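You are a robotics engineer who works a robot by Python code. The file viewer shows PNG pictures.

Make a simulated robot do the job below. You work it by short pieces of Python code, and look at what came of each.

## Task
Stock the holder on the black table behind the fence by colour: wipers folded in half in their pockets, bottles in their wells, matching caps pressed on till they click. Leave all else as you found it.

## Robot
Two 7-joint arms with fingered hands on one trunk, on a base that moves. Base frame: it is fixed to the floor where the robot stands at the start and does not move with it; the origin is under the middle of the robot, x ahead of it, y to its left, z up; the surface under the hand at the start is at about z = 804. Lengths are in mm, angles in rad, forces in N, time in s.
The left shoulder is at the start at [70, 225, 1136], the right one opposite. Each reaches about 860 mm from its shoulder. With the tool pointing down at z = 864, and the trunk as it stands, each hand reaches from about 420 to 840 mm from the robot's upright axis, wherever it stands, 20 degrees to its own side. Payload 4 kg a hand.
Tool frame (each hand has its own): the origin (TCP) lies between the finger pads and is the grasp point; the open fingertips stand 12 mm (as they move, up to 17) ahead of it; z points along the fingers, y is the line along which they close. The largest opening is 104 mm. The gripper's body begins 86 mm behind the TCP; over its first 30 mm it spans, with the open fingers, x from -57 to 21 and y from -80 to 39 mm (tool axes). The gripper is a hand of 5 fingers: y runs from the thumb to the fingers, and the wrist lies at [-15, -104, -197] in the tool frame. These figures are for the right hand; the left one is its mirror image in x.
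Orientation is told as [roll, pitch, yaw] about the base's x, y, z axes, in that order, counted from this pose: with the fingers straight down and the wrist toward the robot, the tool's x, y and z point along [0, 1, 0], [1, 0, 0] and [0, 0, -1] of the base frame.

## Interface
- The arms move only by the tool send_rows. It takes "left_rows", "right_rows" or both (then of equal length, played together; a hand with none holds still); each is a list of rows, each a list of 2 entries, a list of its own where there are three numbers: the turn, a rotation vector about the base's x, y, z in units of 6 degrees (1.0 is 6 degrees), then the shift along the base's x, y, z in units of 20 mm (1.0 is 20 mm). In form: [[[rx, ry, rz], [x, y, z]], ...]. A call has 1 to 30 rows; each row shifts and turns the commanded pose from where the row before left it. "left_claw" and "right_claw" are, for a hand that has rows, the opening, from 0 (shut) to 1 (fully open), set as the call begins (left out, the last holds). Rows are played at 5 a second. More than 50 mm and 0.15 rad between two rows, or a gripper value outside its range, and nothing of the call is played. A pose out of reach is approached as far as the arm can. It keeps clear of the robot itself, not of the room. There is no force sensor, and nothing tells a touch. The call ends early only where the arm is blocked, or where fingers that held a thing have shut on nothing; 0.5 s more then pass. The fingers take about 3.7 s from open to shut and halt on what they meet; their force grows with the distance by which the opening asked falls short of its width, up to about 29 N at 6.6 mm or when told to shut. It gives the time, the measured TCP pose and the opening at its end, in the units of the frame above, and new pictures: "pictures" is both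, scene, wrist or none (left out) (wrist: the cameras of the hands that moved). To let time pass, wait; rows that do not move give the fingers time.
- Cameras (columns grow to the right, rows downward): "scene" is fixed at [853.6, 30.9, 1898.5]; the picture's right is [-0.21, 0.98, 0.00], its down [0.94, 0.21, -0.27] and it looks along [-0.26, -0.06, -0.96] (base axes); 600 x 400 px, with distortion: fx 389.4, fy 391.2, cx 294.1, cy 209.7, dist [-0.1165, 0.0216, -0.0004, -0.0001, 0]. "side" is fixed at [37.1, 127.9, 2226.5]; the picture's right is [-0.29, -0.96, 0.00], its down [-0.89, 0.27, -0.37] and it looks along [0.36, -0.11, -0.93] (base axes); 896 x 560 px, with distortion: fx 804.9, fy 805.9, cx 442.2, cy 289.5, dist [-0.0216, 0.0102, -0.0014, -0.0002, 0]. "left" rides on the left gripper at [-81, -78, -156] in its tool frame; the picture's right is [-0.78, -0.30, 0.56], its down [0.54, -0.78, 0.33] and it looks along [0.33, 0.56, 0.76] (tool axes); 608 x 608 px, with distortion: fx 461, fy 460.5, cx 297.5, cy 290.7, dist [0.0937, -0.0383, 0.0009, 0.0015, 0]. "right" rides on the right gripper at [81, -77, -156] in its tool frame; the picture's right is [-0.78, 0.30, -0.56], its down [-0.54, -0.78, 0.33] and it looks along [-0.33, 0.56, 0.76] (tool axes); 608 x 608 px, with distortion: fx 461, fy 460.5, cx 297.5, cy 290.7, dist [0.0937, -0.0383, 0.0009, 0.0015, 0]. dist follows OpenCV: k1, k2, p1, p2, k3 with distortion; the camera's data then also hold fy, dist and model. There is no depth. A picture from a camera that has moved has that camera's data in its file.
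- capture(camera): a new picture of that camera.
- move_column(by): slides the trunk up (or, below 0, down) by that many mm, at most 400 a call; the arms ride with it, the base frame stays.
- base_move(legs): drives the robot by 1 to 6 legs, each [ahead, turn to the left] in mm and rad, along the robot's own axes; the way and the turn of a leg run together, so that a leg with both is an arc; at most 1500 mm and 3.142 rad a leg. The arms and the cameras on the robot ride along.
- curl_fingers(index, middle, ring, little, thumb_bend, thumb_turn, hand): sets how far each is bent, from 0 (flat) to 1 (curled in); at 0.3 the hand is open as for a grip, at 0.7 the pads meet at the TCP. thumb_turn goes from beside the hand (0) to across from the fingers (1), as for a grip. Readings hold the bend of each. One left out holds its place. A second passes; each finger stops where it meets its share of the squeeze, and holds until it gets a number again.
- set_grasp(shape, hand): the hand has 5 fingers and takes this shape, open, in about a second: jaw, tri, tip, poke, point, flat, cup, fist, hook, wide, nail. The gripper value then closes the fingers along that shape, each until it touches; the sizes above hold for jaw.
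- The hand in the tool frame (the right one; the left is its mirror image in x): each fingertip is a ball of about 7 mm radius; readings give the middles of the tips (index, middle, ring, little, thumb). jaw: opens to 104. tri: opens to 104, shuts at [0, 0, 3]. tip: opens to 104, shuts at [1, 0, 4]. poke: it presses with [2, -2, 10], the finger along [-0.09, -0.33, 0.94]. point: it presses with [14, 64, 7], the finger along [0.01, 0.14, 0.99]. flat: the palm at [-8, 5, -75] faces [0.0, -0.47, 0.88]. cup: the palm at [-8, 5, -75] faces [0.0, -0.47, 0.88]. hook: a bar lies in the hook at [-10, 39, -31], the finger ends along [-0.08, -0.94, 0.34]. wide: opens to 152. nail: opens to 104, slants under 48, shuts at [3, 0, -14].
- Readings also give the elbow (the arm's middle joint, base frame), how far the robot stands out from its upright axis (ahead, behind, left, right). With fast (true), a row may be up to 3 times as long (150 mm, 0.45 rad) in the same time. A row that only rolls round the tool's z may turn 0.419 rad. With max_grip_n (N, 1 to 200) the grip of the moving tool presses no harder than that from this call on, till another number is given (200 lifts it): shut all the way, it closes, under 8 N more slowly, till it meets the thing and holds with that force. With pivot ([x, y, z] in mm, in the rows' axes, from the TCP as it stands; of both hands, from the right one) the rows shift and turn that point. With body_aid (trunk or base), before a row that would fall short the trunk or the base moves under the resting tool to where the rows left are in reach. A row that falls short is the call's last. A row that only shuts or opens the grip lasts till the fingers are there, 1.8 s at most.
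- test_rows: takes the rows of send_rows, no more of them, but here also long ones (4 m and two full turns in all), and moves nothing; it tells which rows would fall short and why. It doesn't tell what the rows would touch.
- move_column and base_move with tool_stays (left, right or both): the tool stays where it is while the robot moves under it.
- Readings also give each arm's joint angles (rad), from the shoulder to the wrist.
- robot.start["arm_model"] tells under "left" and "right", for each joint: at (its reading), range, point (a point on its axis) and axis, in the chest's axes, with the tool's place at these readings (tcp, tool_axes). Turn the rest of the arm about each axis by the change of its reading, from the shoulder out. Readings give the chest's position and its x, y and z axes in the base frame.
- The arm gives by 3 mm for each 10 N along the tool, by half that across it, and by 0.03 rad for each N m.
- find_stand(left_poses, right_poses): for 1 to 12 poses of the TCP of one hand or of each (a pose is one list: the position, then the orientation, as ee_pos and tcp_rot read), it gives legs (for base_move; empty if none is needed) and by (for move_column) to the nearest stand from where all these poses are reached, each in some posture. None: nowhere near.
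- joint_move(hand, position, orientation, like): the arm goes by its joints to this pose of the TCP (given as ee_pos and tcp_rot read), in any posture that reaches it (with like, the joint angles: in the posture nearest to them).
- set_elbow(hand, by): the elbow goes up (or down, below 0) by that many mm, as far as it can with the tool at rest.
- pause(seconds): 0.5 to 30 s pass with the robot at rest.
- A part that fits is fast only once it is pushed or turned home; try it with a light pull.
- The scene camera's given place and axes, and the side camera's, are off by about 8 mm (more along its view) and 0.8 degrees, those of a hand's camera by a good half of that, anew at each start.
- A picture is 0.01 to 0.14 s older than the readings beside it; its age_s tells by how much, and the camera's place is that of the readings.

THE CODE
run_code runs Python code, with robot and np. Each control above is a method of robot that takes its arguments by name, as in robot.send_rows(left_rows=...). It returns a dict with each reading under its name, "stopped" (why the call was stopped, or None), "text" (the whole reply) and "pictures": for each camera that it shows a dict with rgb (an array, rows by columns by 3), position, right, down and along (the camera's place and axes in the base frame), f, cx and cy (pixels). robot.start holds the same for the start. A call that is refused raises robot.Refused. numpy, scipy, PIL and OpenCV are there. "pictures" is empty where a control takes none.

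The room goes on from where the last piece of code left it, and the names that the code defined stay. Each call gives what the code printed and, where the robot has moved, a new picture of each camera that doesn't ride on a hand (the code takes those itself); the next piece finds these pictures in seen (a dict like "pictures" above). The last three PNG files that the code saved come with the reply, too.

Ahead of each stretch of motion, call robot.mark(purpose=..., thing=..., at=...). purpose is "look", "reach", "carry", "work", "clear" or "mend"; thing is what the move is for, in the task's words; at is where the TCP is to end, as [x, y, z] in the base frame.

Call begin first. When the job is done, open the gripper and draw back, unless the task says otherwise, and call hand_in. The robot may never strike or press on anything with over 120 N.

Request:
begin()

```text
The code runs in /workdir/runs/start0.
clock: 0.0
left_ee_pos: [610.3, 126.6, 997.7]
left_tcp_rot: [0.0, 0.0, 0.0]
left_width: 103.7
left_shape: jaw
left_bend: [0.3, 0.3, 0.3, 0.3, 0.3, 0.97]
left_fingertips: [[-5.7, 58.3, 3.1], [10.8, 59.2, 4.0], [28.1, 60.2, 0.0], [43.2, 57.3, -18.7], [-0.2, -59.4, 2.2]]
left_joint angles: [1.239, 0.508, -0.929, 1.724, 0.768, -1.693, 0.881]
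left_elbow: [354.0, 372.0, 1051.0]
right_ee_pos: [484.7, -309.6, 1020.9]
right_tcp_rot: [0.0, 0.0, -0.002]
right_width: 103.7
right_shape: jaw
right_bend: [0.3, 0.3, 0.3, 0.3, 0.3, 0.97]
right_fingertips: [[6.2, 57.9, 2.6], [-11.1, 58.8, 4.2], [-28.6, 58.8, -0.5], [-43.4, 57.5, -18.8], [-0.4, -58.6, 2.0]]
right_joint angles: [0.883, 1.105, -0.442, 2.166, 1.101, -1.686, 0.726]
right_elbow: [202.0, -516.0, 1051.0]
trunk travel left (down, up): [-631.0, 309.0]
robot x, y, heading: [0.7, -0.3, 0.001]
stands out: [690.0, 270.0, 450.0, 600.0]
chest position: [0.2, -0.1, 1136.0]
chest axes: [[1.0, 0.0, -0.0002], [0.0, 1.0, 0.0001], [0.0002, -0.0001, 1.0]]
at 0 s; pictures: scene, side
```

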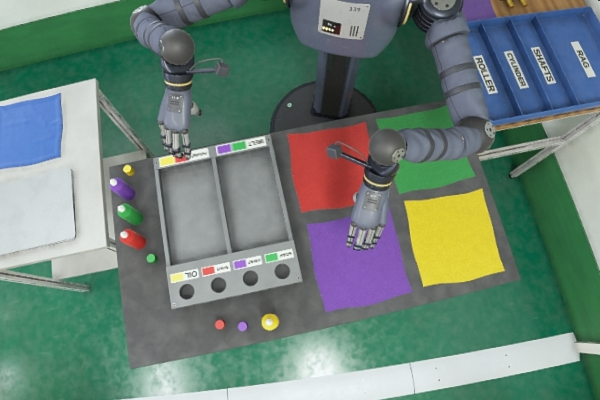

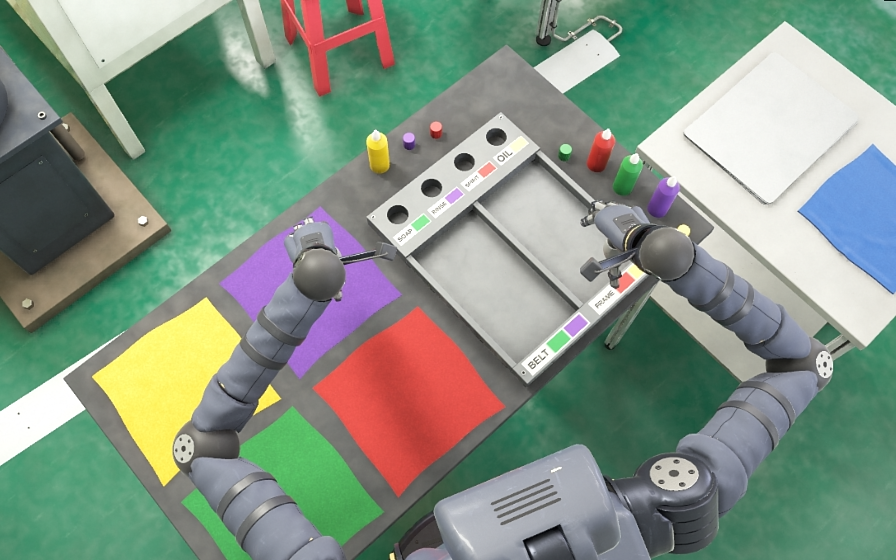

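```python
import cv2, json
from PIL import Image
print(robot.start.keys())
print(robot.start['text'])
for k,v in robot.start['pictures'].items():
    print(k, {kk:(vv if kk!='rgb' else vv.shape) for kk,vv in v.items()})
print(robot.start['arm_model'])
def save(img,name,scale=1,box=None):
    im=Image.fromarray(img)
    if box: im=im.crop(box)
    if scale!=1: im=im.resize((int(im.width*scale),int(im.height*scale)),Image.LANCZOS)
    im.save(name)
S0=robot.start['pictures']
save(S0['side']['rgb'],'side_a.png',3,(340,90,720,400))
L=robot.capture(camera='left'); R=robot.capture(camera='right')
print(L.keys())
save(L['pictures']['left']['rgb'],'l.png',1.5)
save(R['pictures']['right']['rgb'],'r.png',1.5)
```

```text
dict_keys(['stopped', 'text', 'clock', 'left_ee_pos', 'left_tcp_rot', 'left_width', 'left_shape', 'left_bend', 'left_fingertips', 'left_joint angles', 'left_elbow', 'right_ee_pos', 'right_tcp_rot', 'right_width', 'right_shape', 'right_bend', 'right_fingertips', 'right_joint angles', 'right_elbow', 'trunk travel left (down, up)', 'robot x, y, heading', 'stands out', 'chest position', 'chest axes', 'pictures', 'arm_model'])
clock: 0.0
left_ee_pos: [610.3, 126.6, 997.7]
left_tcp_rot: [0.0, 0.0, 0.0]
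left_width: 103.7
left_shape: jaw
left_bend: [0.3, 0.3, 0.3, 0.3, 0.3, 0.97]
left_fingertips: [[-5.7, 58.3, 3.1], [10.8, 59.2, 4.0], [28.1, 60.2, 0.0], [43.2, 57.3, -18.7], [-0.2, -59.4, 2.2]]
left_joint angles: [1.239, 0.508, -0.929, 1.724, 0.768, -1.693, 0.881]
left_elbow: [354.0, 372.0, 1051.0]
right_ee_pos: [484.7, -309.6, 1020.9]
right_tcp_rot: [0.0, 0.0, -0.002]
right_width: 103.7
right_shape: jaw
right_bend: [0.3, 0.3, 0.3, 0.3, 0.3, 0.97]
right_fingertips: [[6.2, 57.9, 2.6], [-11.1, 58.8, 4.2], [-28.6, 58.8, -0.5], [-43.4, 57.5, -18.8], [-0.4, -58.6, 2.0]]
right_joint angles: [0.883, 1.105, -0.442, 2.166, 1.101, -1.686, 0.726]
right_elbow: [202.0, -516.0, 1051.0]
trunk travel left (down, up): [-631.0, 309.0]
robot x, y, heading: [0.7, -0.3, 0.001]
stands out: [690.0, 270.0, 450.0, 600.0]
chest position: [0.2, -0.1, 1136.0]
chest axes: [[1.0, 0.0, -0.0002], [0.0, 1.0, 0.0001], [0.0002, -0.0001, 1.0]]
scene {'position': array([ 853.6,   30.9, 1898.5]), 'right': array([-0.2137,  0.9769,  0.    ]), 'down': array([ 0.9404,  0.2057, -0.2706]), 'along': array([-0.2644, -0.0578, -0.9627]), 'f': 389.4, 'cx': 294.1, 'cy': 209.7, 'fy': 391.2, 'dist': array([-1.165e-01,  2.160e-02, -4.000e-04, -1.000e-04,  0.000e+00]), 'model': 'radial', 'age_s': 0.1, 'rgb': (400, 600, 3)}
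right {'position': array([ 407.8, -228.6, 1176.8]), 'right': array([ 0.2949, -0.7768,  0.5564]), 'down': array([-0.7777, -0.5335, -0.3326]), 'along': array([ 0.5552, -0.3347, -0.7614]), 'f': 461.0, 'cx': 297.5, 'cy': 290.7, 'fy': 460.5, 'dist': array([ 0.0937, -0.0383,  0.0009,  0.0015,  0.    ]), 'model': 'radial', 'age_s': 0.1, 'rgb': (608, 608, 3)}
left {'position': array([ 532.5,   46.1, 1153.5]), 'right': array([-0.2954, -0.7757, -0.5577]), 'down': array([-0.7764,  0.535 , -0.3331]), 'along': array([ 0.5568,  0.3346, -0.7603]), 'f': 461.0, 'cx': 297.5, 'cy': 290.7, 'fy': 460.5, 'dist': array([ 0.0937, -0.0383,  0.0009,  0.0015,  0.    ]), 'model': 'radial', 'age_s': 0.082, 'rgb': (608, 608, 3)}
side {'position': array([  37.1,  127.9, 2226.5]), 'right': array([-0.2948, -0.9556,  0.    ]), 'down': array([-0.8862,  0.2734, -0.374 ]), 'along': array([ 0.3574, -0.1102, -0.9274]), 'f': 804.9, 'cx': 442.2, 'cy': 289.5, 'fy': 805.9, 'dist': array([-0.0216,  0.0102, -0.0014, -0.0002,  0.    ]), 'model': 'radial', 'age_s': 0.097, 'rgb': (560, 896, 3)}
{'left': {'at': [1.23988, 0.50807, -0.92886, 1.72351, 0.7676, -1.69279, 0.88069], 'range': [[-1.15192, 2.96706], [-0.40143, 2.56563], [-2.56563, 2.56563], [0.03491, 2.51327], [-2.86234, 2.86234], [-2.00713, 2.00713], [-3.00197, 3.00197]], 'point': [[69.8, 155.1, 0.1], [69.8, 225.1, 0.1], [151.6, 273.3, -28.0], [353.8, 371.6, -84.8], [414.5, 303.2, -41.7], [505.3, 141.8, 59.1], [538.5, 141.8, 15.2]], 'axis': [[0.0, -1.0, 0.0001], [0.3248, 0.0001, 0.9458], [-0.8263, -0.4865, 0.2838], [0.0154, -0.5232, -0.8521], [-0.4307, 0.7656, -0.4779], [-0.6155, -0.6364, -0.4649], [-0.6027, 0.0001, 0.798]], 'slides': [False, False, False, False, False, False, False], 'tcp': [610.0, 126.8, -138.1], 'tool_axes': [[0.0002, 1.0, 0.0001], [1.0, -0.0002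, 0.0011], [0.0011, 0.0001, -1.0]]}, 'right': {'at': [0.88314, 1.10532, -0.4407, 2.1656, 1.10043, -1.68581, 0.72676], 'range': [[-1.15192, 2.96706], [-0.40143, 2.56563], [-2.56563, 2.56563], [0.03491, 2.51327], [-2.86234, 2.86234], [-2.00713, 2.00713], [-3.00197, 3.00197]], 'point': [[69.8, -154.9, 0.1], [69.8, -224.9, 0.1], [104.2, -313.4, -28.1], [201.7, -516.0, -84.7], [269.2, -463.2, -30.9], [379.9, -324.2, 82.5], [413.0, -324.3, 38.6]], 'axis': [[0.0, -1.0, 0.0001], [-0.6346, -0.0001, -0.7729], [0.3469, -0.8936, -0.2848], [-0.3539, -0.4059, 0.8426], [0.5249, 0.6594, 0.5382], [0.5296, -0.748, 0.4], [0.6017, -0.0011, -0.7987]], 'slides': [False, False, False, False, False, False, False], 'tcp': [484.3, -309.4, -114.8], 'tool_axes': [[0.0015, 1.0, -0.0003], [1.0, -0.0015, -0.0002], [-0.0002, -0.0003, -1.0]]}}
dict_keys(['stopped', 'text', 'taken', 'pictures'])
at 0 s; pictures: side_a.png, l.png, r.png
```

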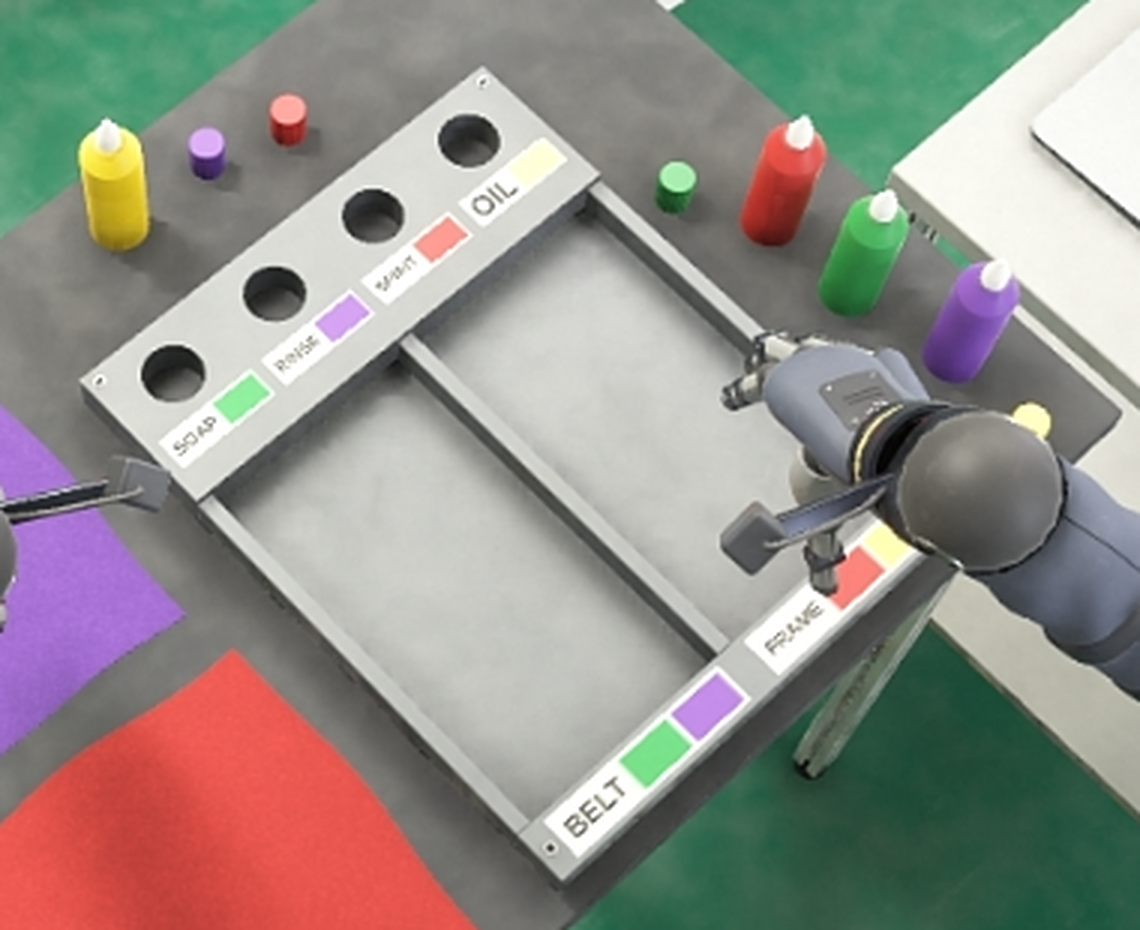

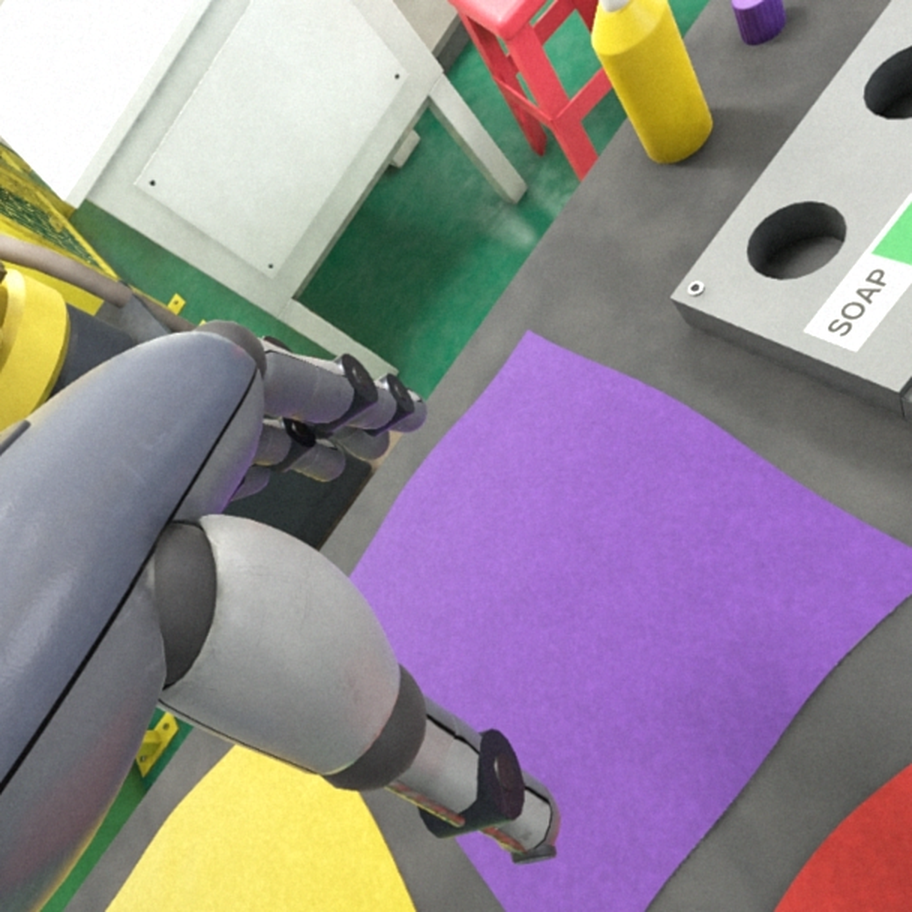

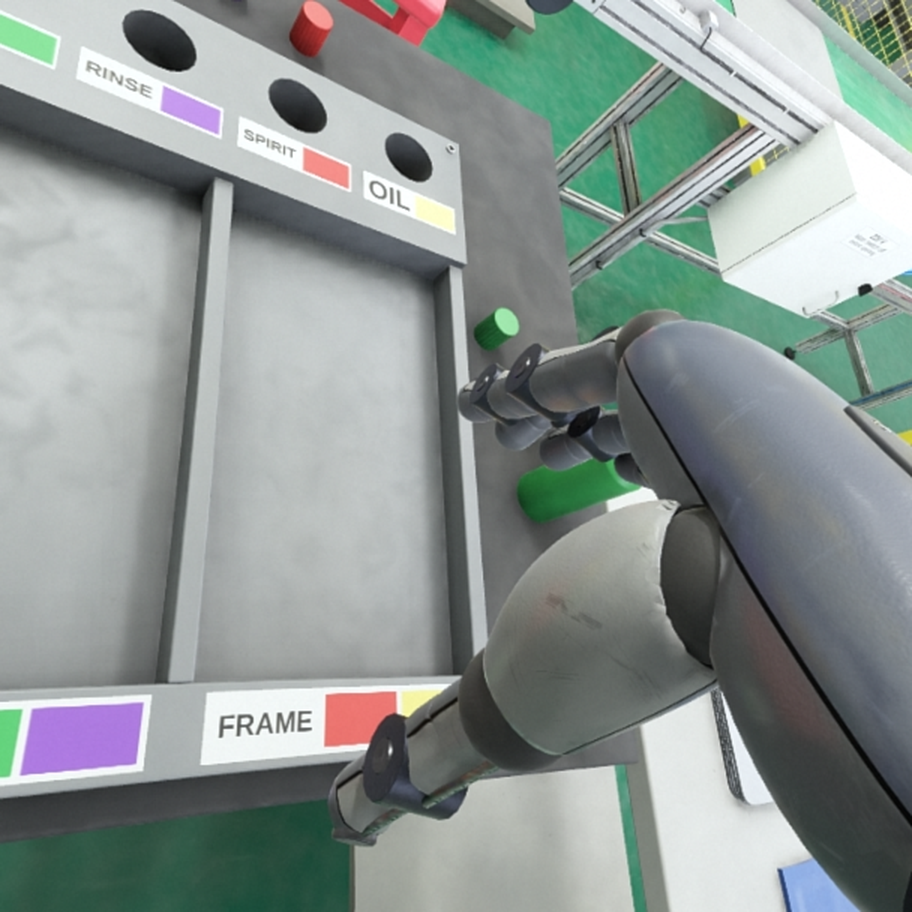

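```python
def K(c): return np.array([[c['f'],0,c['cx']],[0,c.get('fy',c['f']),c['cy']],[0,0,1.]])
def Rm(c):
    M=np.array([c['right'],c['down'],c['along']],float)
    u,s,vt=np.linalg.svd(M); return u@vt
def ray(c,uv):
    p=cv2.undistortPointsIter(np.array([[uv]],float),K(c),np.array(c['dist'],float),None,None,(cv2.TERM_CRITERIA_COUNT|cv2.TERM_CRITERIA_EPS,50,1e-9))[0,0]
    d=Rm(c).T@np.array([p[0],p[1],1.]); return np.array(c['position'],float), d/np.linalg.norm(d)
def onz(c,uv,z):
    o,d=ray(c,uv); return o+d*(z-o[2])/d[2]
def proj(c,P):
    P=np.atleast_2d(np.array(P,float))
    Pc=(P-np.array(c['position']))@Rm(c).T
    uv,_=cv2.projectPoints(Pc,np.zeros(3),np.zeros(3),K(c),np.array(c['dist'],float))
    return uv[:,0,:]
def tri(obs):
    A=np.zeros((3,3));b=np.zeros(3);rs=[]
    for c,uv in obs:
        o,d=ray(c,uv);M=np.eye(3)-np.outer(d,d);A+=M;b+=M@o;rs.append((o,M))
    P=np.linalg.solve(A,b)
    return P,[float(np.linalg.norm(M@(P-o))) for o,M in rs]
def grid(img,name,box,scale,step=10):
    from PIL import ImageDraw
    im=Image.fromarray(img).crop(box); im=im.resize((int(im.width*scale),int(im.height*scale)),Image.BICUBIC)
    d=ImageDraw.Draw(im)
    for x in range((box[0]//step+1)*step,box[2],step):
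        X=(x+0.5-box[0])*scale; d.line([(X,0),(X,8)],fill=(255,0,255)); d.text((X+2,8),str(x),fill=(255,0,255))
    for y in range((box[1]//step+1)*step,box[3],step):
        Y=(y+0.5-box[1])*scale; d.line([(0,Y),(8,Y)],fill=(255,0,255)); d.text((10,Y-5),str(y),fill=(255,0,255))
    im.save(name)
def avgcap(cam,n=6):
    ps=[robot.capture(camera=cam)['pictures'][cam] for i in range(n)]
    c=dict(ps[0]); c['rgb']=np.mean([p['rgb'].astype(float) for p in ps],0).round().astype(np.uint8); return c
C0={k:avgcap(k,3) for k in ['scene','side','left','right']}
grid(C0['scene']['rgb'],'a.png',(100,120,320,350),5,20)
grid(C0['scene']['rgb'],'b.png',(270,90,530,330),4.5,20)
grid(C0['side']['rgb'],'c.png',(50,190,530,560),2.5,20)
```

```text
at 0 s; pictures: a.png, b.png, c.png
```

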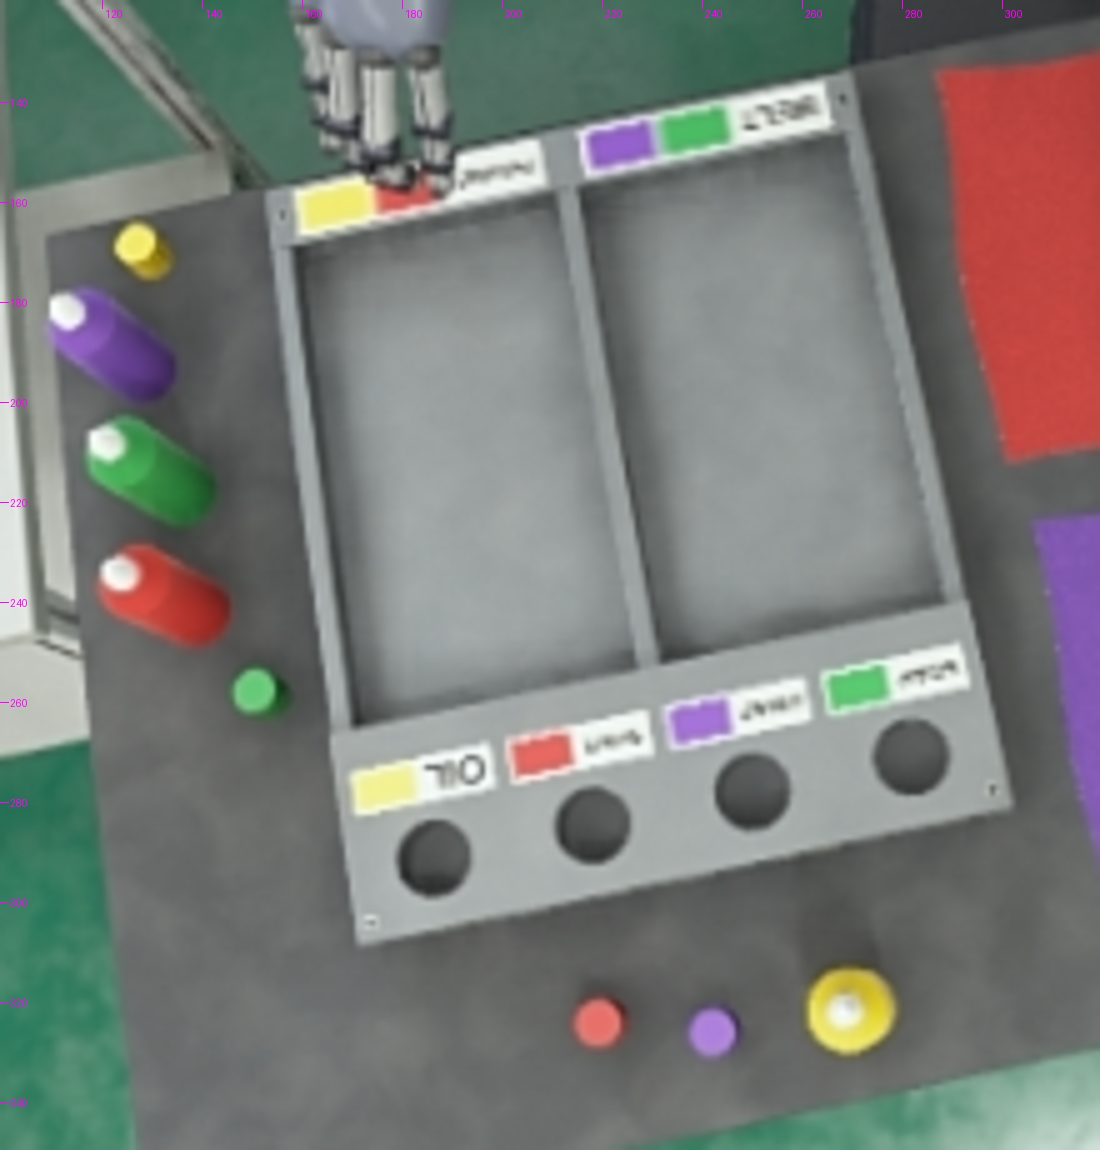

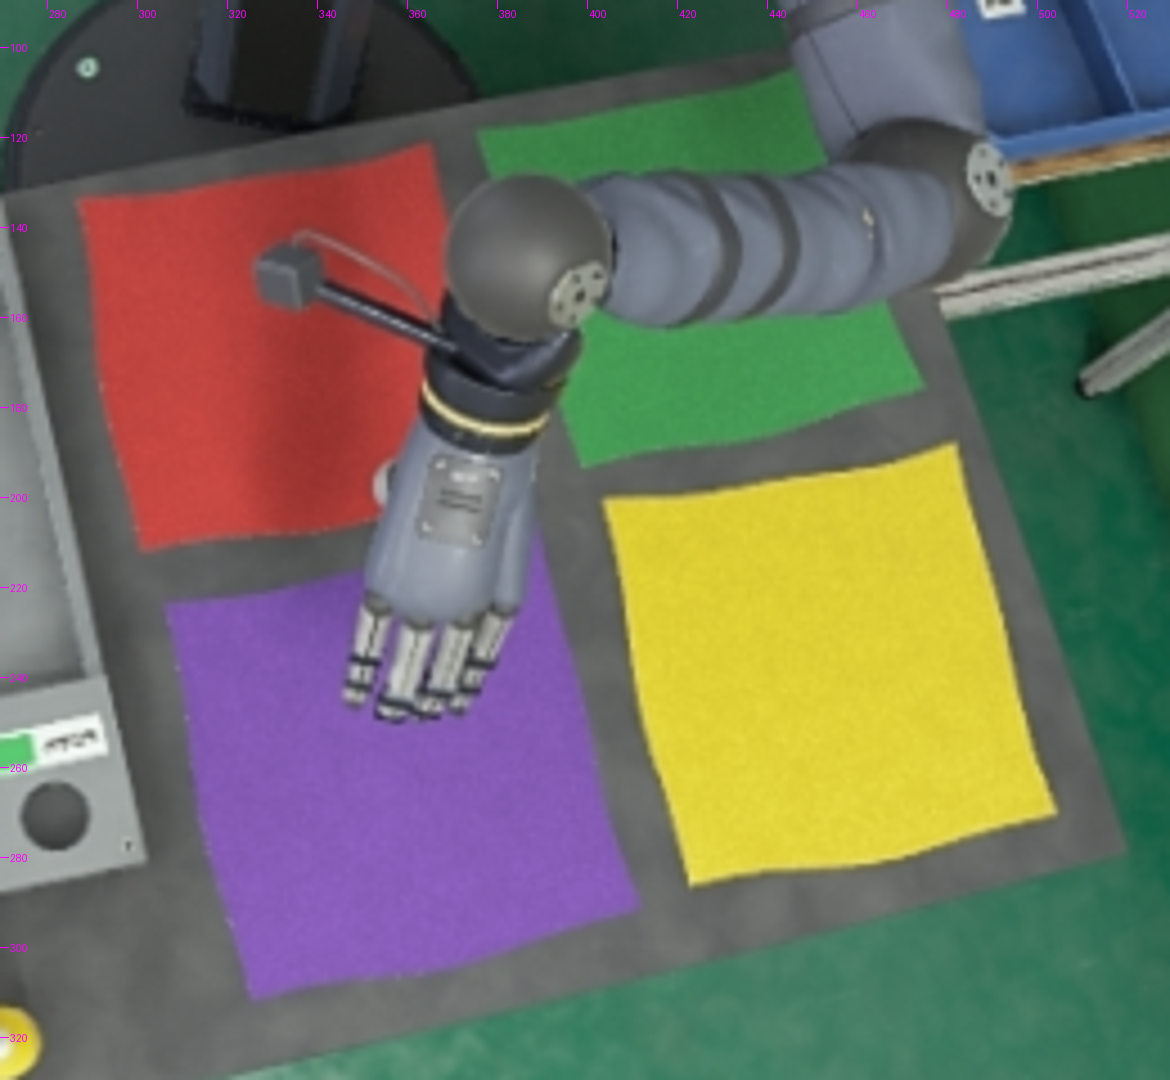

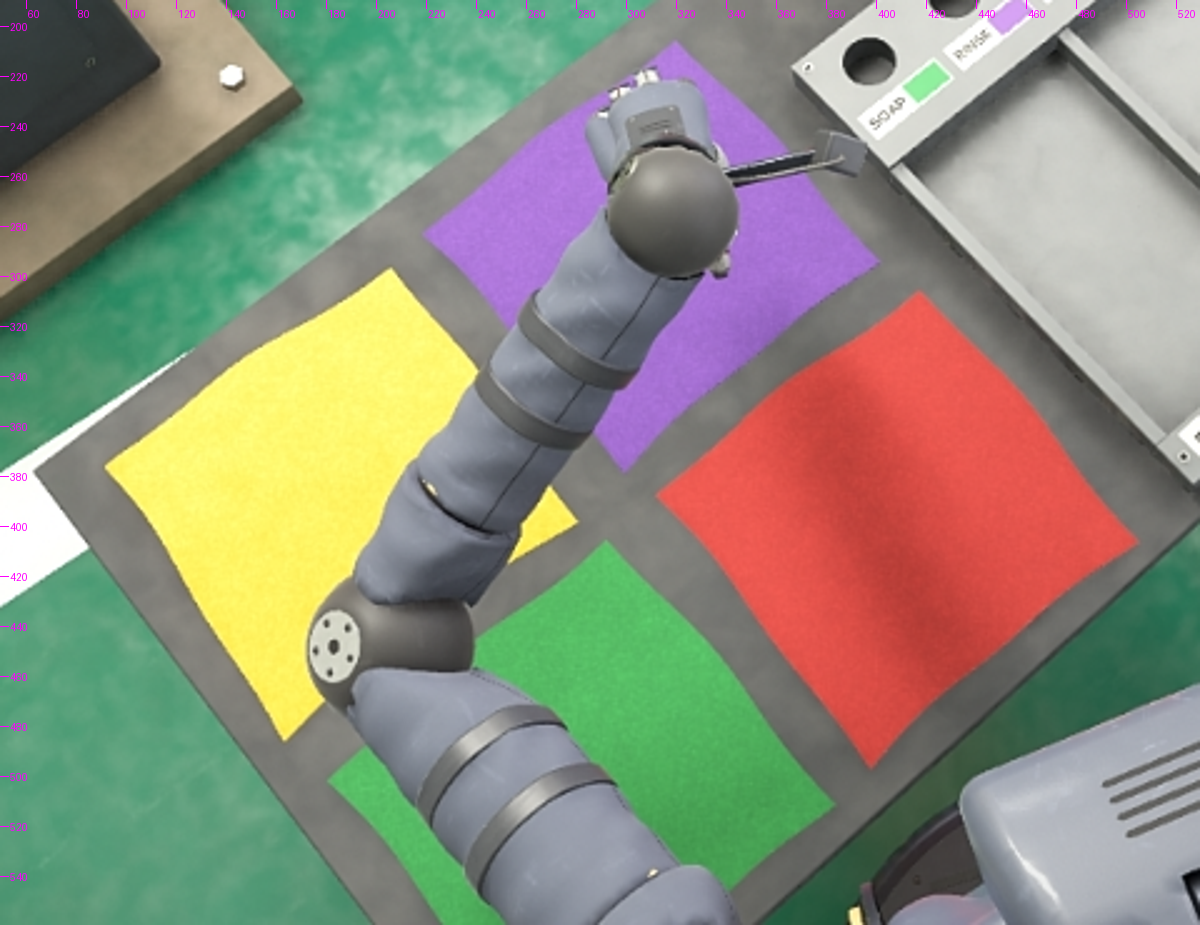

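```python
def px(X,Y,b,s): return (X/s+b[0]-0.5, Y/s+b[1]-0.5)
A=lambda X,Y:px(X,Y,(100,120),5); B=lambda X,Y:px(X,Y,(270,90),4.5); Cc=lambda X,Y:px(X,Y,(50,190),2.5); D=lambda X,Y:px(X,Y,(340,90),3); H=lambda X,Y:px(X,Y,(0,0),1.5)
OBS={
'wOIL':dict(scene=A(434,857),side=D(468,140),right=H(408,157)),
'wSPI':dict(scene=A(593,825),side=D(372,215),right=H(298,105)),
'wRIN':dict(scene=A(752,791),side=D(274,293),right=H(160,40)),
'wSOA':dict(scene=A(911,757),side=D(173,373),left=H(797,240)),
'sFO':dict(scene=A(371,922),side=D(482,82),right=H(451,149)),
'sFS':dict(scene=A(993,790),side=D(99,381),left=H(696,289)),
'sNS':dict(scene=A(843,97),side=D(550,848)),
'cR':dict(scene=A(597,1023),side=D(288,107),right=H(318,15)),
'cP':dict(scene=A(713,1032),side=D(207,141)),
'cG':dict(scene=A(254,692),side=D(676,178),right=H(505,322)),
'cY':dict(scene=A(135,244),side=D(1031,417)),
'blkFS':dict(scene=A(1013,806),side=D(80,383),left=H(671,297)),
'blkFO':dict(scene=A(358,945),side=D(483,66),right=H(459,143)),
'blkNO':dict(scene=A(331,733),side=D(600,174),right=H(466,263)),
'blkNS':dict(scene=A(968,601),side=D(198,501),left=H(903,394)),
'P_fr':dict(scene=B(251,999),side=Cc(676,40),left=H(528,331)),
'P_fl':dict(scene=B(640,908),side=Cc(423,233)),
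'P_nr':dict(scene=B(165,604),side=Cc(880,262)),
'R_fr':dict(scene=B(141,551),side=Cc(920,290)),
'R_nr':dict(scene=B(78,200),side=Cc(1139,541)),
'R_nl':dict(scene=B(431,143),side=Cc(871,769)),
'Y_fr':dict(scene=B(690,886),side=Cc(391,267)),
'Y_fl':dict(scene=B(1057,813),side=Cc(104,467)),
'Y_nl':dict(scene=B(957,442),side=Cc(284,742)),
'Y_nr':dict(scene=B(604,498),side=Cc(579,521)),
'G_fr':dict(scene=B(583,467),side=Cc(606,540)),
'G_fl':dict(scene=B(925,386),side=Cc(327,781)),
'G_nr':dict(scene=B(477,130),side=Cc(836,804)),
'T_fl':dict(scene=B(1127,852),side=Cc(33,471)),
}
for k,o in OBS.items():
    P,r=tri([(C0[c],uv) for c,uv in o.items()]); print(k,P.round(1),np.round(r,1))
from scipy.optimize import least_squares
from scipy.spatial.transform import Rotation as Rot
def adj(c,p):
    c2=dict(c); R=Rot.from_rotvec(p[3:6]).as_matrix()
    c2['position']=np.array(c['position'])+p[:3]
    for k in ['right','down','along']: c2[k]=R@np.array(c[k])
    return c2
names=list(OBS); cams=['scene','side','left','right']
P0=np.array([tri([(C0[c],uv) for c,uv in OBS[k].items()])[0] for k in names])
def res(x):
    cs={c:adj(C0[c],x[6*i:6*i+6]) for i,c in enumerate(cams)}
    P=x[24:-2].reshape(-1,3); r=[]
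    for k,p in zip(names,P):
        for c,uv in OBS[k].items(): r+=list((proj(cs[c],p)[0]-uv)/0.5)
        if k[:2] in('P_','R_','Y_','G_'): r.append((p[2]-x[-1]-1)/1.0)
        if k=='T_fl': r.append((p[2]-x[-1])/1.0)
        if k[0]=='w' or k[:3]=='blk': r.append((p[2]-x[-2])/0.5)
    for i,c in enumerate(cams):
        s=1 if i<2 else 0.55
        r+=list(x[6*i:6*i+3]/(6*s))+list(x[6*i+3:6*i+6]/(0.009*s))
    r.append((x[-1]-804)/2)
    return np.array(r)
sol=least_squares(res,np.r_[np.zeros(24),P0.ravel(),840,804],x_scale='jac')
print(sol.cost,sol.x[:24].reshape(4,6).round(4),sol.x[-2:])
PT=dict(zip(names,sol.x[24:-2].reshape(-1,3)))
for k in names: print(k,PT[k].round(1))
CAL={c:sol.x[6*i:6*i+6] for i,c in enumerate(cams)}
CC={c:adj(C0[c],CAL[c]) for c in cams}
```

```text
wOIL [ 852.2 -259.   836.1] [11.8 21.8 10.7]
wSPI [ 817.1 -179.5  835. ] [11.7 21.4 10.8]
wRIN [781.3 -99.9 833.8] [12.1 20.7 10.6]
wSOA [739.7 -15.2 847.4] [13.2 16.2  3.9]
sFO [ 893.2 -283.4  836.3] [11.5 22.4 11.6]
sFS [748.   31.2 847.2] [12.8 16.6  4.2]
sNS [ 373.9 -138.8  854.8] [13.7 13.7]
cR [ 918.8 -152.5  826.2] [12.2 21.7 10.9]
cP [901.6 -82.9 851.2] [14.5 14.5]
cG [ 785.7 -383.5  832.4] [12.1 21.2 10.5]
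cY [ 551.4 -521.3  860.6] [13.5 13.5]
blkFS [753.5  42.9 843.5] [12.3 16.4  4.2]
blkFO [ 906.2 -287.5  835.7] [11.  21.4 10.9]
blkNO [ 799.1 -332.6  840.3] [10.9 20.8 10.6]
blkNS [649.6  -4.4 850. ] [12.1 15.   3.3]
P_fr [820.2 122.4 809.1] [12.7 16.7  4.3]
P_fl [716.5 348.8 812.6] [13.5 13.5]
P_nr [591.6  22.6 820.1] [14.1 14.1]
R_fr [5.611e+02 4.000e-01 8.208e+02] [14. 14.]
R_nr [331.7 -93.  824.3] [13. 13.]
R_nl [234.6 133.6 821. ] [12.3 12.3]
Y_fr [696.7 378.  811.5] [13.2 13.2]
Y_fl [603.3 609.8 810.7] [12. 12.]
Y_nl [369.3 517.2 817.1] [11. 11.]
Y_nr [461.9 285.6 819.9] [12.3 12.3]
G_fr [443.3 270.  818.1] [12.8 12.8]
G_fl [334.5 492.5 817.7] [11.8 11.8]
G_nr [218.7 162.8 823.4] [12.1 12.1]
T_fl [617.8 662.6 804.7] [11.8 11.8]
15.51842999430913 [[ 1.3468e+00  4.0088e+00 -5.2178e+00  4.0000e-04 -5.6000e-03  3.0000e-04]
 [ 6.6870e-01 -6.2105e+00  2.9221e+00 -8.3000e-03  3.2000e-03 -7.8000e-03]
 [ 8.3980e-01 -2.7028e+00 -4.8000e-01 -1.6000e-03 -2.2000e-03 -4.2000e-03]
 [-1.4495e+00  3.3689e+00  3.8870e+00  1.0000e-03 -3.1000e-03  5.3000e-03]] [835.92215229 803.00363607]
wOIL [ 854.2 -263.5  835.8]
wSPI [ 818.7 -183.9  835.9]
wRIN [ 782.3 -104.2  836. ]
wSOA [745.2 -24.1 835.9]
sFO [ 895.7 -288.6  836. ]
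sFS [753.3  23.1 837.4]
sNS [ 373.8 -150.2  833.4]
cR [ 919.3 -156.6  828.9]
cP [909.2 -95.6 831.4]
cG [ 790.6 -390.9  825.9]
cY [ 552.1 -544.8  831.3]
blkFS [758.6  34.7 835.9]
blkFO [ 908.4 -292.3  836. ]
blkNO [ 803.3 -338.9  836. ]
blkNS [654.2 -13.3 835.9]
P_fr [824.2 114.8 803.8]
P_fl [721.8 340.1 804.1]
P_nr [595.1  13.  803.9]
R_fr [564.2  -9.4 803.9]
R_nr [ 331.3 -103.7  803.9]
R_nl [235.  126.4 803.8]
Y_fr [701.8 369.1 804. ]
Y_fl [609.3 601.  804.2]
Y_nl [374.2 511.1 804.2]
Y_nr [466.2 278.6 804.3]
G_fr [447.1 263.  804. ]
G_fl [339.  487.2 804.1]
G_nr [219.2 156.2 804.1]
T_fl [623.  651.6 802.7]
at 0 s; pictures: none, as the robot has not moved
```

```python
d=PT['wSOA']-PT['wOIL']; TH=np.arctan2(d[1],d[0])-np.pi/2; print(np.degrees(TH))
d=PT['sFS']-PT['sNS']; print(np.degrees(np.arctan2(d[1],d[0])))
TH=np.radians(24.5)
U=np.array([np.cos(TH),np.sin(TH),0]); V=np.array([-np.sin(TH),np.cos(TH),0]); Z=np.array([0,0,1.])
def W(u,v,z): return u*U+v*V+z*Z
def T(P): P=np.array(P,float); return np.stack([P@U,P@V,P@Z],-1)
for k in names: print(k,T(PT[k]).round(1))
def ortho(c,z,ur,vr,s=1.0,name=None,step=50,ret=False):
    us=np.arange(ur[1],ur[0],-1/s); vs=np.arange(vr[1],vr[0],-1/s)
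    vv,uu=np.meshgrid(vs,us)
    P=uu[...,None]*U+vv[...,None]*V+z*Z
    Pc=(P.reshape(-1,3)-np.array(c['position']))@Rm(c).T
    x=Pc[:,0]/Pc[:,2]; y=Pc[:,1]/Pc[:,2]; r2=x*x+y*y; k1,k2,p1,p2,k3=c['dist']
    f=1+k1*r2+k2*r2**2
    xd=x*f+2*p1*x*y+p2*(r2+2*x*x); yd=y*f+p1*(r2+2*y*y)+2*p2*x*y
    mx=xd*c['f']+c['cx']; my=yd*c['fy']+c['cy']; bad=(Pc[:,2]<1)|(r2>1.6); mx[bad]=-10
    im=cv2.remap(c['rgb'],mx.reshape(uu.shape).astype(np.float32),my.reshape(uu.shape).astype(np.float32),cv2.INTER_CUBIC)
    if ret: return im,uu,vv
    im=im.copy()
    for u in range(int(np.ceil(ur[0]/step))*step,int(ur[1]),step):
        Y=int(round((ur[1]-u)*s)); cv2.putText(im,str(u),(2,Y-2),0,0.4,(255,0,255),1)
        for v in range(int(np.ceil(vr[0]/step))*step,int(vr[1]),step):
            X=int(round((vr[1]-v)*s)); cv2.drawMarker(im,(X,Y),(255,0,255),cv2.MARKER_CROSS,5,1)
    for v in range(int(np.ceil(vr[0]/step))*step,int(vr[1]),step):
        X=int(round((vr[1]-v)*s)); cv2.putText(im,str(v),(X-12,12),0,0.4,(255,0,255),1)
    if name: Image.fromarray(im).save(name)
    return im
ortho(CC['side'],804,(150,900),(-850,400),1.0,'a.png')
ortho(CC['scene'],804,(150,900),(-850,400),1.0,'b.png')
a=ortho(CC['right'],830,(230,720),(-680,-260),1.6); b=ortho(CC['side'],830,(230,720),(-680,-260),1.6)
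Image.fromarray(np.hstack([a,b])).save('c.png')
```

```text
24.48812477161847
24.543357227125295
wOIL [ 668.  -594.1  835.8]
wSPI [ 668.7 -506.9  835.9]
wRIN [ 668.7 -419.2  836. ]
wSOA [ 668.1 -330.9  835.9]
sFO [ 695.4 -634.   836. ]
sFS [ 695.  -291.4  837.4]
sNS [ 277.9 -291.7  833.4]
cR [ 771.6 -523.7  828.9]
cP [ 787.7 -464.   831.4]
cG [ 557.3 -683.5  825.9]
cY [ 276.4 -724.7  831.3]
blkFS [ 704.7 -283.   835.9]
blkFO [ 705.4 -642.7  836. ]
blkNO [ 590.4 -641.5  836. ]
blkNS [ 589.8 -283.3  835.9]
P_fr [ 797.6 -237.3  803.8]
P_fl [797.8  10.2 804.1]
P_nr [ 546.9 -235.   803.9]
R_fr [ 509.5 -242.5  803.9]
R_nr [ 258.4 -231.8  803.9]
R_nl [266.3  17.6 803.8]
Y_fr [791.7  44.9 804. ]
Y_fl [803.6 294.2 804.2]
Y_nl [552.5 309.9 804.2]
Y_nr [539.7  60.2 804.3]
G_fr [515.9  53.9 804. ]
G_fl [510.5 302.7 804.1]
G_nr [264.2  51.2 804.1]
T_fl [837.1 334.6 802.7]
at 0 s; pictures: a.png, b.png, c.png
```

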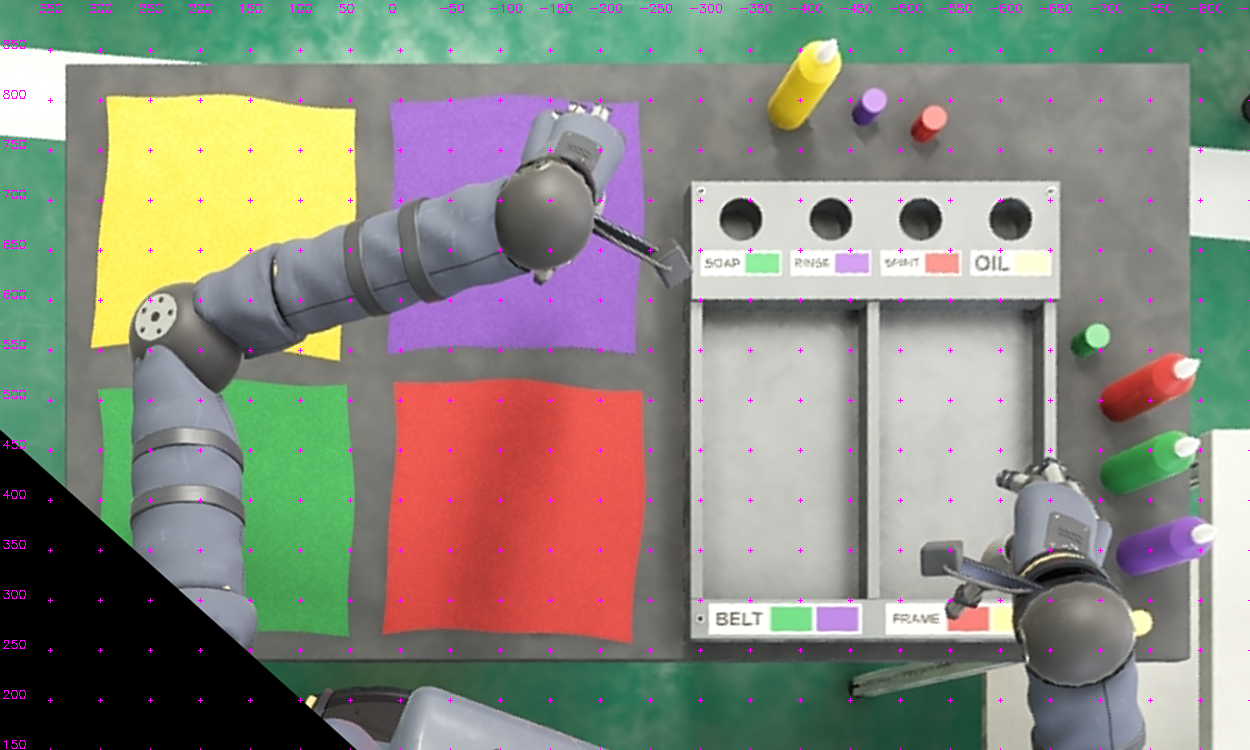

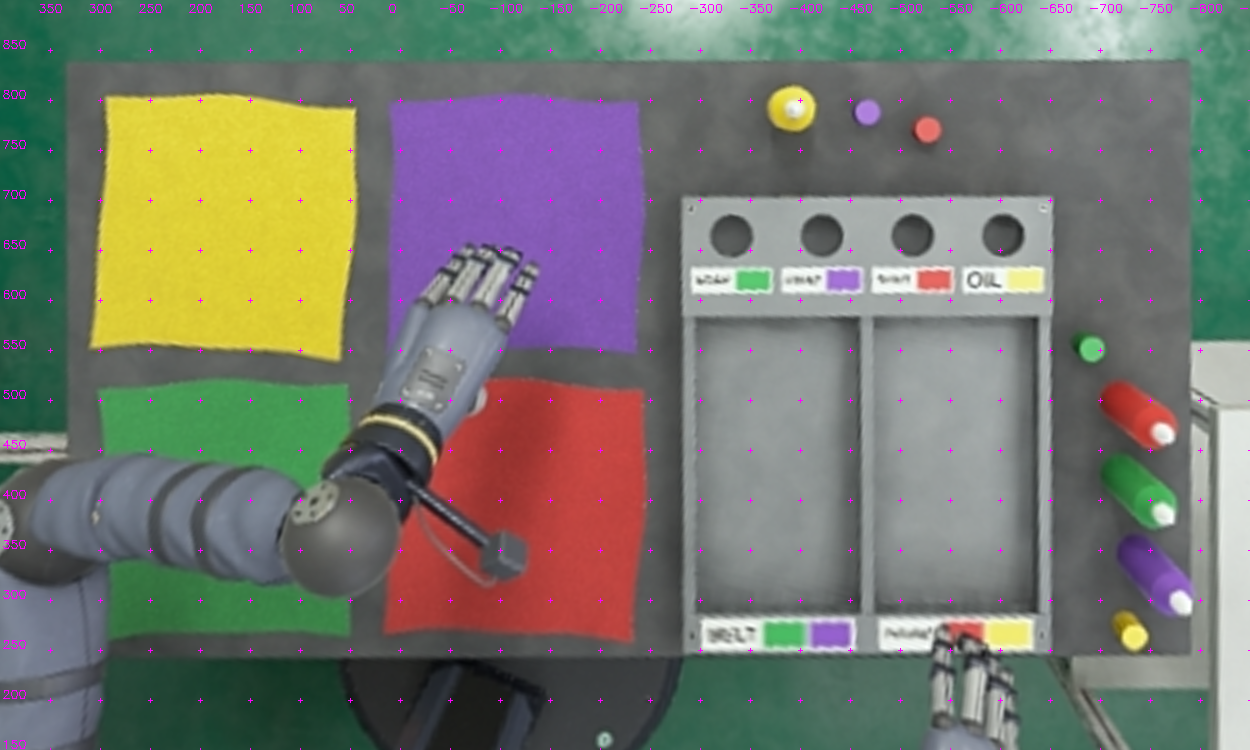

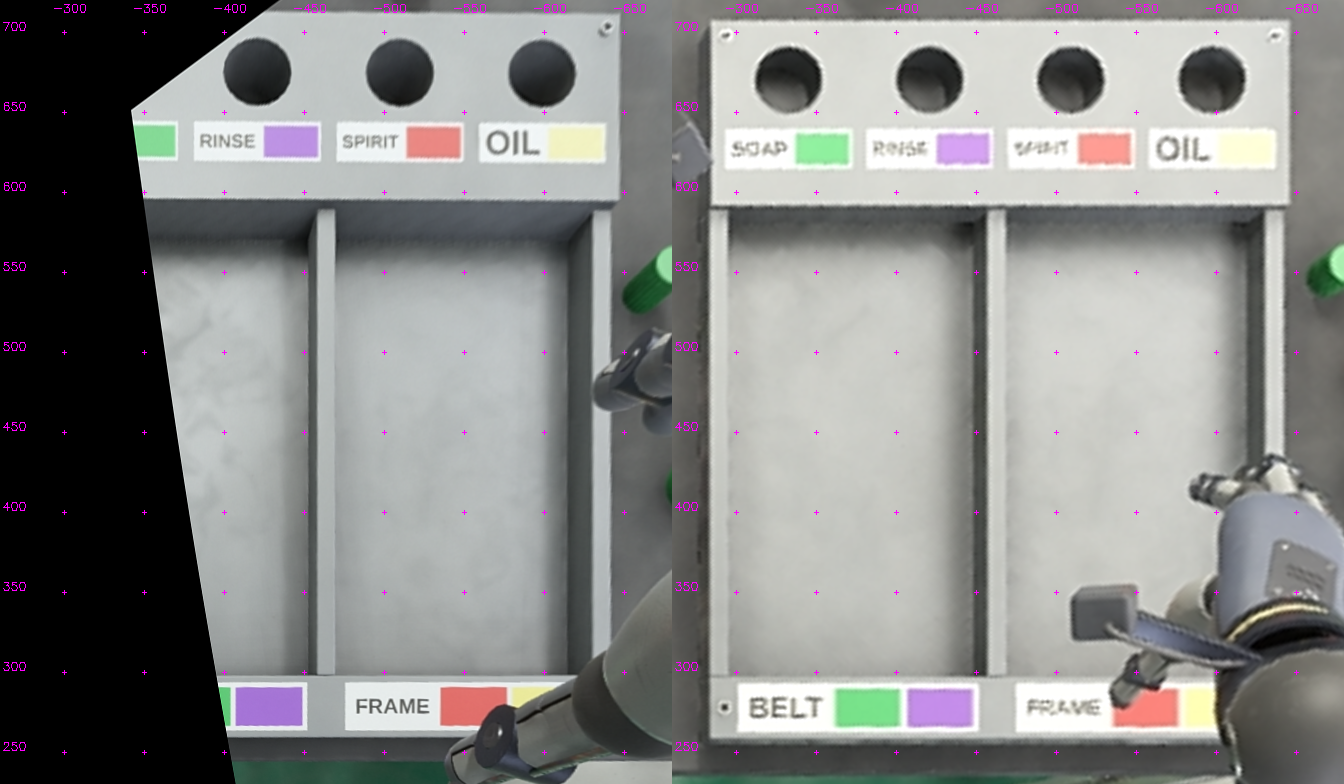

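```python
AM=robot.start['arm_model']
R0=np.array([[0,1,0],[1,0,0],[0,0,-1.]]).T
def rotm(ax,a):
    ax=np.array(ax,float); ax=ax/np.linalg.norm(ax); Kx=np.array([[0,-ax[2],ax[1]],[ax[2],0,-ax[0]],[-ax[1],ax[0],0]])
    return np.eye(3)+np.sin(a)*Kx+(1-np.cos(a))*Kx@Kx
def rpy2R(r): return Rot.from_euler('xyz',r).as_matrix()@R0
def R2rpy(R): return Rot.from_matrix(R@R0.T).as_euler('xyz')
def fk(h,q,full=False):
    m=AM[h]; R=np.eye(3); t=np.zeros(3); pts=[]; axs=[]
    for i in range(7):
        p=np.array(m['point'][i]); a=np.array(m['axis'][i])
        pts.append(R@p+t); axs.append(R@a)
        Ri=rotm(a,q[i]-m['at'][i]); ti=p-Ri@p
        t=R@ti+t; R=R@Ri
    P=R@np.array(m['tcp'])+t; Rt=R@np.array(m['tool_axes']).T
    return (P,Rt,np.array(pts),np.array(axs)) if full else (P,Rt)
def ik(h,P,R,q0,iters=80,center=0.15):
    rg=np.array(AM[h]['range']); lo,hi=rg[:,0],rg[:,1]; q=np.array(q0,float)
    for it in range(iters):
        p,r,pts,axs=fk(h,q,True)
        e=np.r_[(P-p)/300,Rot.from_matrix(R@r.T).as_rotvec()]
        J=np.vstack([np.cross(axs,p-pts).T/300,axs.T])
        Jp=J.T@np.linalg.inv(J@J.T+1e-4*np.eye(6))
        g=np.exp(-(q-lo)/0.25)-np.exp(-(hi-q)/0.25)
        dq=Jp@e+(np.eye(7)-Jp@J)@g*(center if it<iters-8 else 0)
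        n=np.abs(dq).max(); dq*=min(1,0.25/max(n,1e-9))
        q=np.clip(q+dq,lo,hi)
    p,r,pts,axs=fk(h,q,True)
    err=np.linalg.norm(P-p)+300*np.linalg.norm(Rot.from_matrix(R@r.T).as_rotvec())
    return q,err,np.minimum(q-lo,hi-q),pts
def ikw(h,P,R,stand,q0=None):
    # stand: x,y,heading,chest z (base frame)
    Rz=rotm([0,0,1],stand[2]); o=np.array([stand[0],stand[1],stand[3]])
    q,err,mg,pts=ik(h,Rz.T@(P-o),Rz.T@R,AM[h]['at'] if q0 is None else q0)
    return q,err,mg,pts@Rz.T+o
def Rt(yaw,pitch=0,roll=0):
    # yaw from the table's normal (deg); pitch>0: fingers point ahead; roll about the closing line
    return rotm(Z,TH+np.radians(yaw))@rotm([0,1,0],-np.radians(pitch))@rotm([1,0,0],np.radians(roll))@R0
def pair(c,yaw,z,sp=200,pitch=0):
    a=np.radians(yaw); l=np.array([-np.sin(a),np.cos(a)])*sp/2
    return {'left':(W(c[0]+l[0],c[1]+l[1],z),Rt(yaw,pitch)),'right':(W(c[0]-l[0],c[1]-l[1],z),Rt(yaw,pitch))}
cases={'purple':pair((674,-114),0,815),'red':pair((390,-114),0,815),'yellow':pair((676,175),0,815),'green':pair((390,177),0,815),
'Lp_near':pair((444,-335),-90,830,pitch=15),'Lp_far':pair((444,-440),-90,940),'Rp_near':pair((444,-510),-90,830,pitch=15),'Rp_far':pair((444,-610),-90,940)}
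for zc in (1136,1230):
  print('chest',zc)
  for k,c in cases.items():
    s=k.ljust(8)
    for hd in (30,15,0,-15,-25,-35,-45,-55,-65,-75):
        out=[ikw(h,*c[h],(0,0,TH+np.radians(hd),zc)) for h in c]
        ok=all(o[1]<2 for o in out)
        s+=f" {hd}:"+(f"{min(o[2].min() for o in out):.2f}" if ok else ' -- ')
    print(s)
```

```text
chest 1136
purple   30: --  15:0.07 0:0.52 -15:0.59 -25:0.30 -35: --  -45: --  -55: --  -65: --  -75: -- 
red      30: --  15: --  0:0.04 -15:0.16 -25:0.04 -35: --  -45: --  -55: --  -65: --  -75: -- 
yellow   30:0.12 15:0.61 0:0.33 -15: --  -25: --  -35: --  -45: --  -55: --  -65: --  -75: -- 
green    30:0.14 15:0.25 0:0.07 -15: --  -25: --  -35: --  -45: --  -55: --  -65: --  -75: -- 
Lp_near  30: --  15: --  0: --  -15:0.13 -25:0.11 -35:0.08 -45:0.04 -55:0.01 -65: --  -75: -- 
Lp_far   30: --  15: --  0: --  -15: --  -25: --  -35:0.38 -45:0.41 -55:0.41 -65:0.22 -75: -- 
Rp_near  30: --  15: --  0: --  -15: --  -25: --  -35: --  -45:0.07 -55:0.18 -65:0.22 -75: -- 
Rp_far   30: --  15: --  0: --  -15: --  -25: --  -35: --  -45: --  -55: --  -65:0.22 -75: -- 
chest 1230
purple   30: --  15: --  0:0.45 -15:0.51 -25:0.11 -35: --  -45: --  -55: --  -65: --  -75: -- 
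red      30:0.06 15:0.12 0:0.24 -15:0.24 -25:0.20 -35:0.14 -45:0.06 -55:0.00 -65: --  -75: -- 
yellow   30: --  15:0.60 0:0.24 -15: --  -25: --  -35: --  -45: --  -55: --  -65: --  -75: -- 
green    30:0.15 15:0.20 0:0.27 -15:0.17 -25:0.14 -35:0.05 -45: --  -55: --  -65: --  -75: -- 
Lp_near  30: --  15: --  0: --  -15:0.24 -25:0.22 -35:0.19 -45:0.16 -55:0.13 -65:0.02 -75: -- 
Lp_far   30: --  15: --  0: --  -15: --  -25: --  -35:0.34 -45:0.35 -55:0.34 -65:0.22 -75: -- 
Rp_near  30: --  15: --  0: --  -15: --  -25: --  -35: --  -45:0.28 -55:0.37 -65:0.16 -75: -- 
Rp_far   30: --  15: --  0: --  -15: --  -25: --  -35: --  -45: --  -55: --  -65:0.19 -75: --
at 0 s; pictures: none, as the robot has not moved
```

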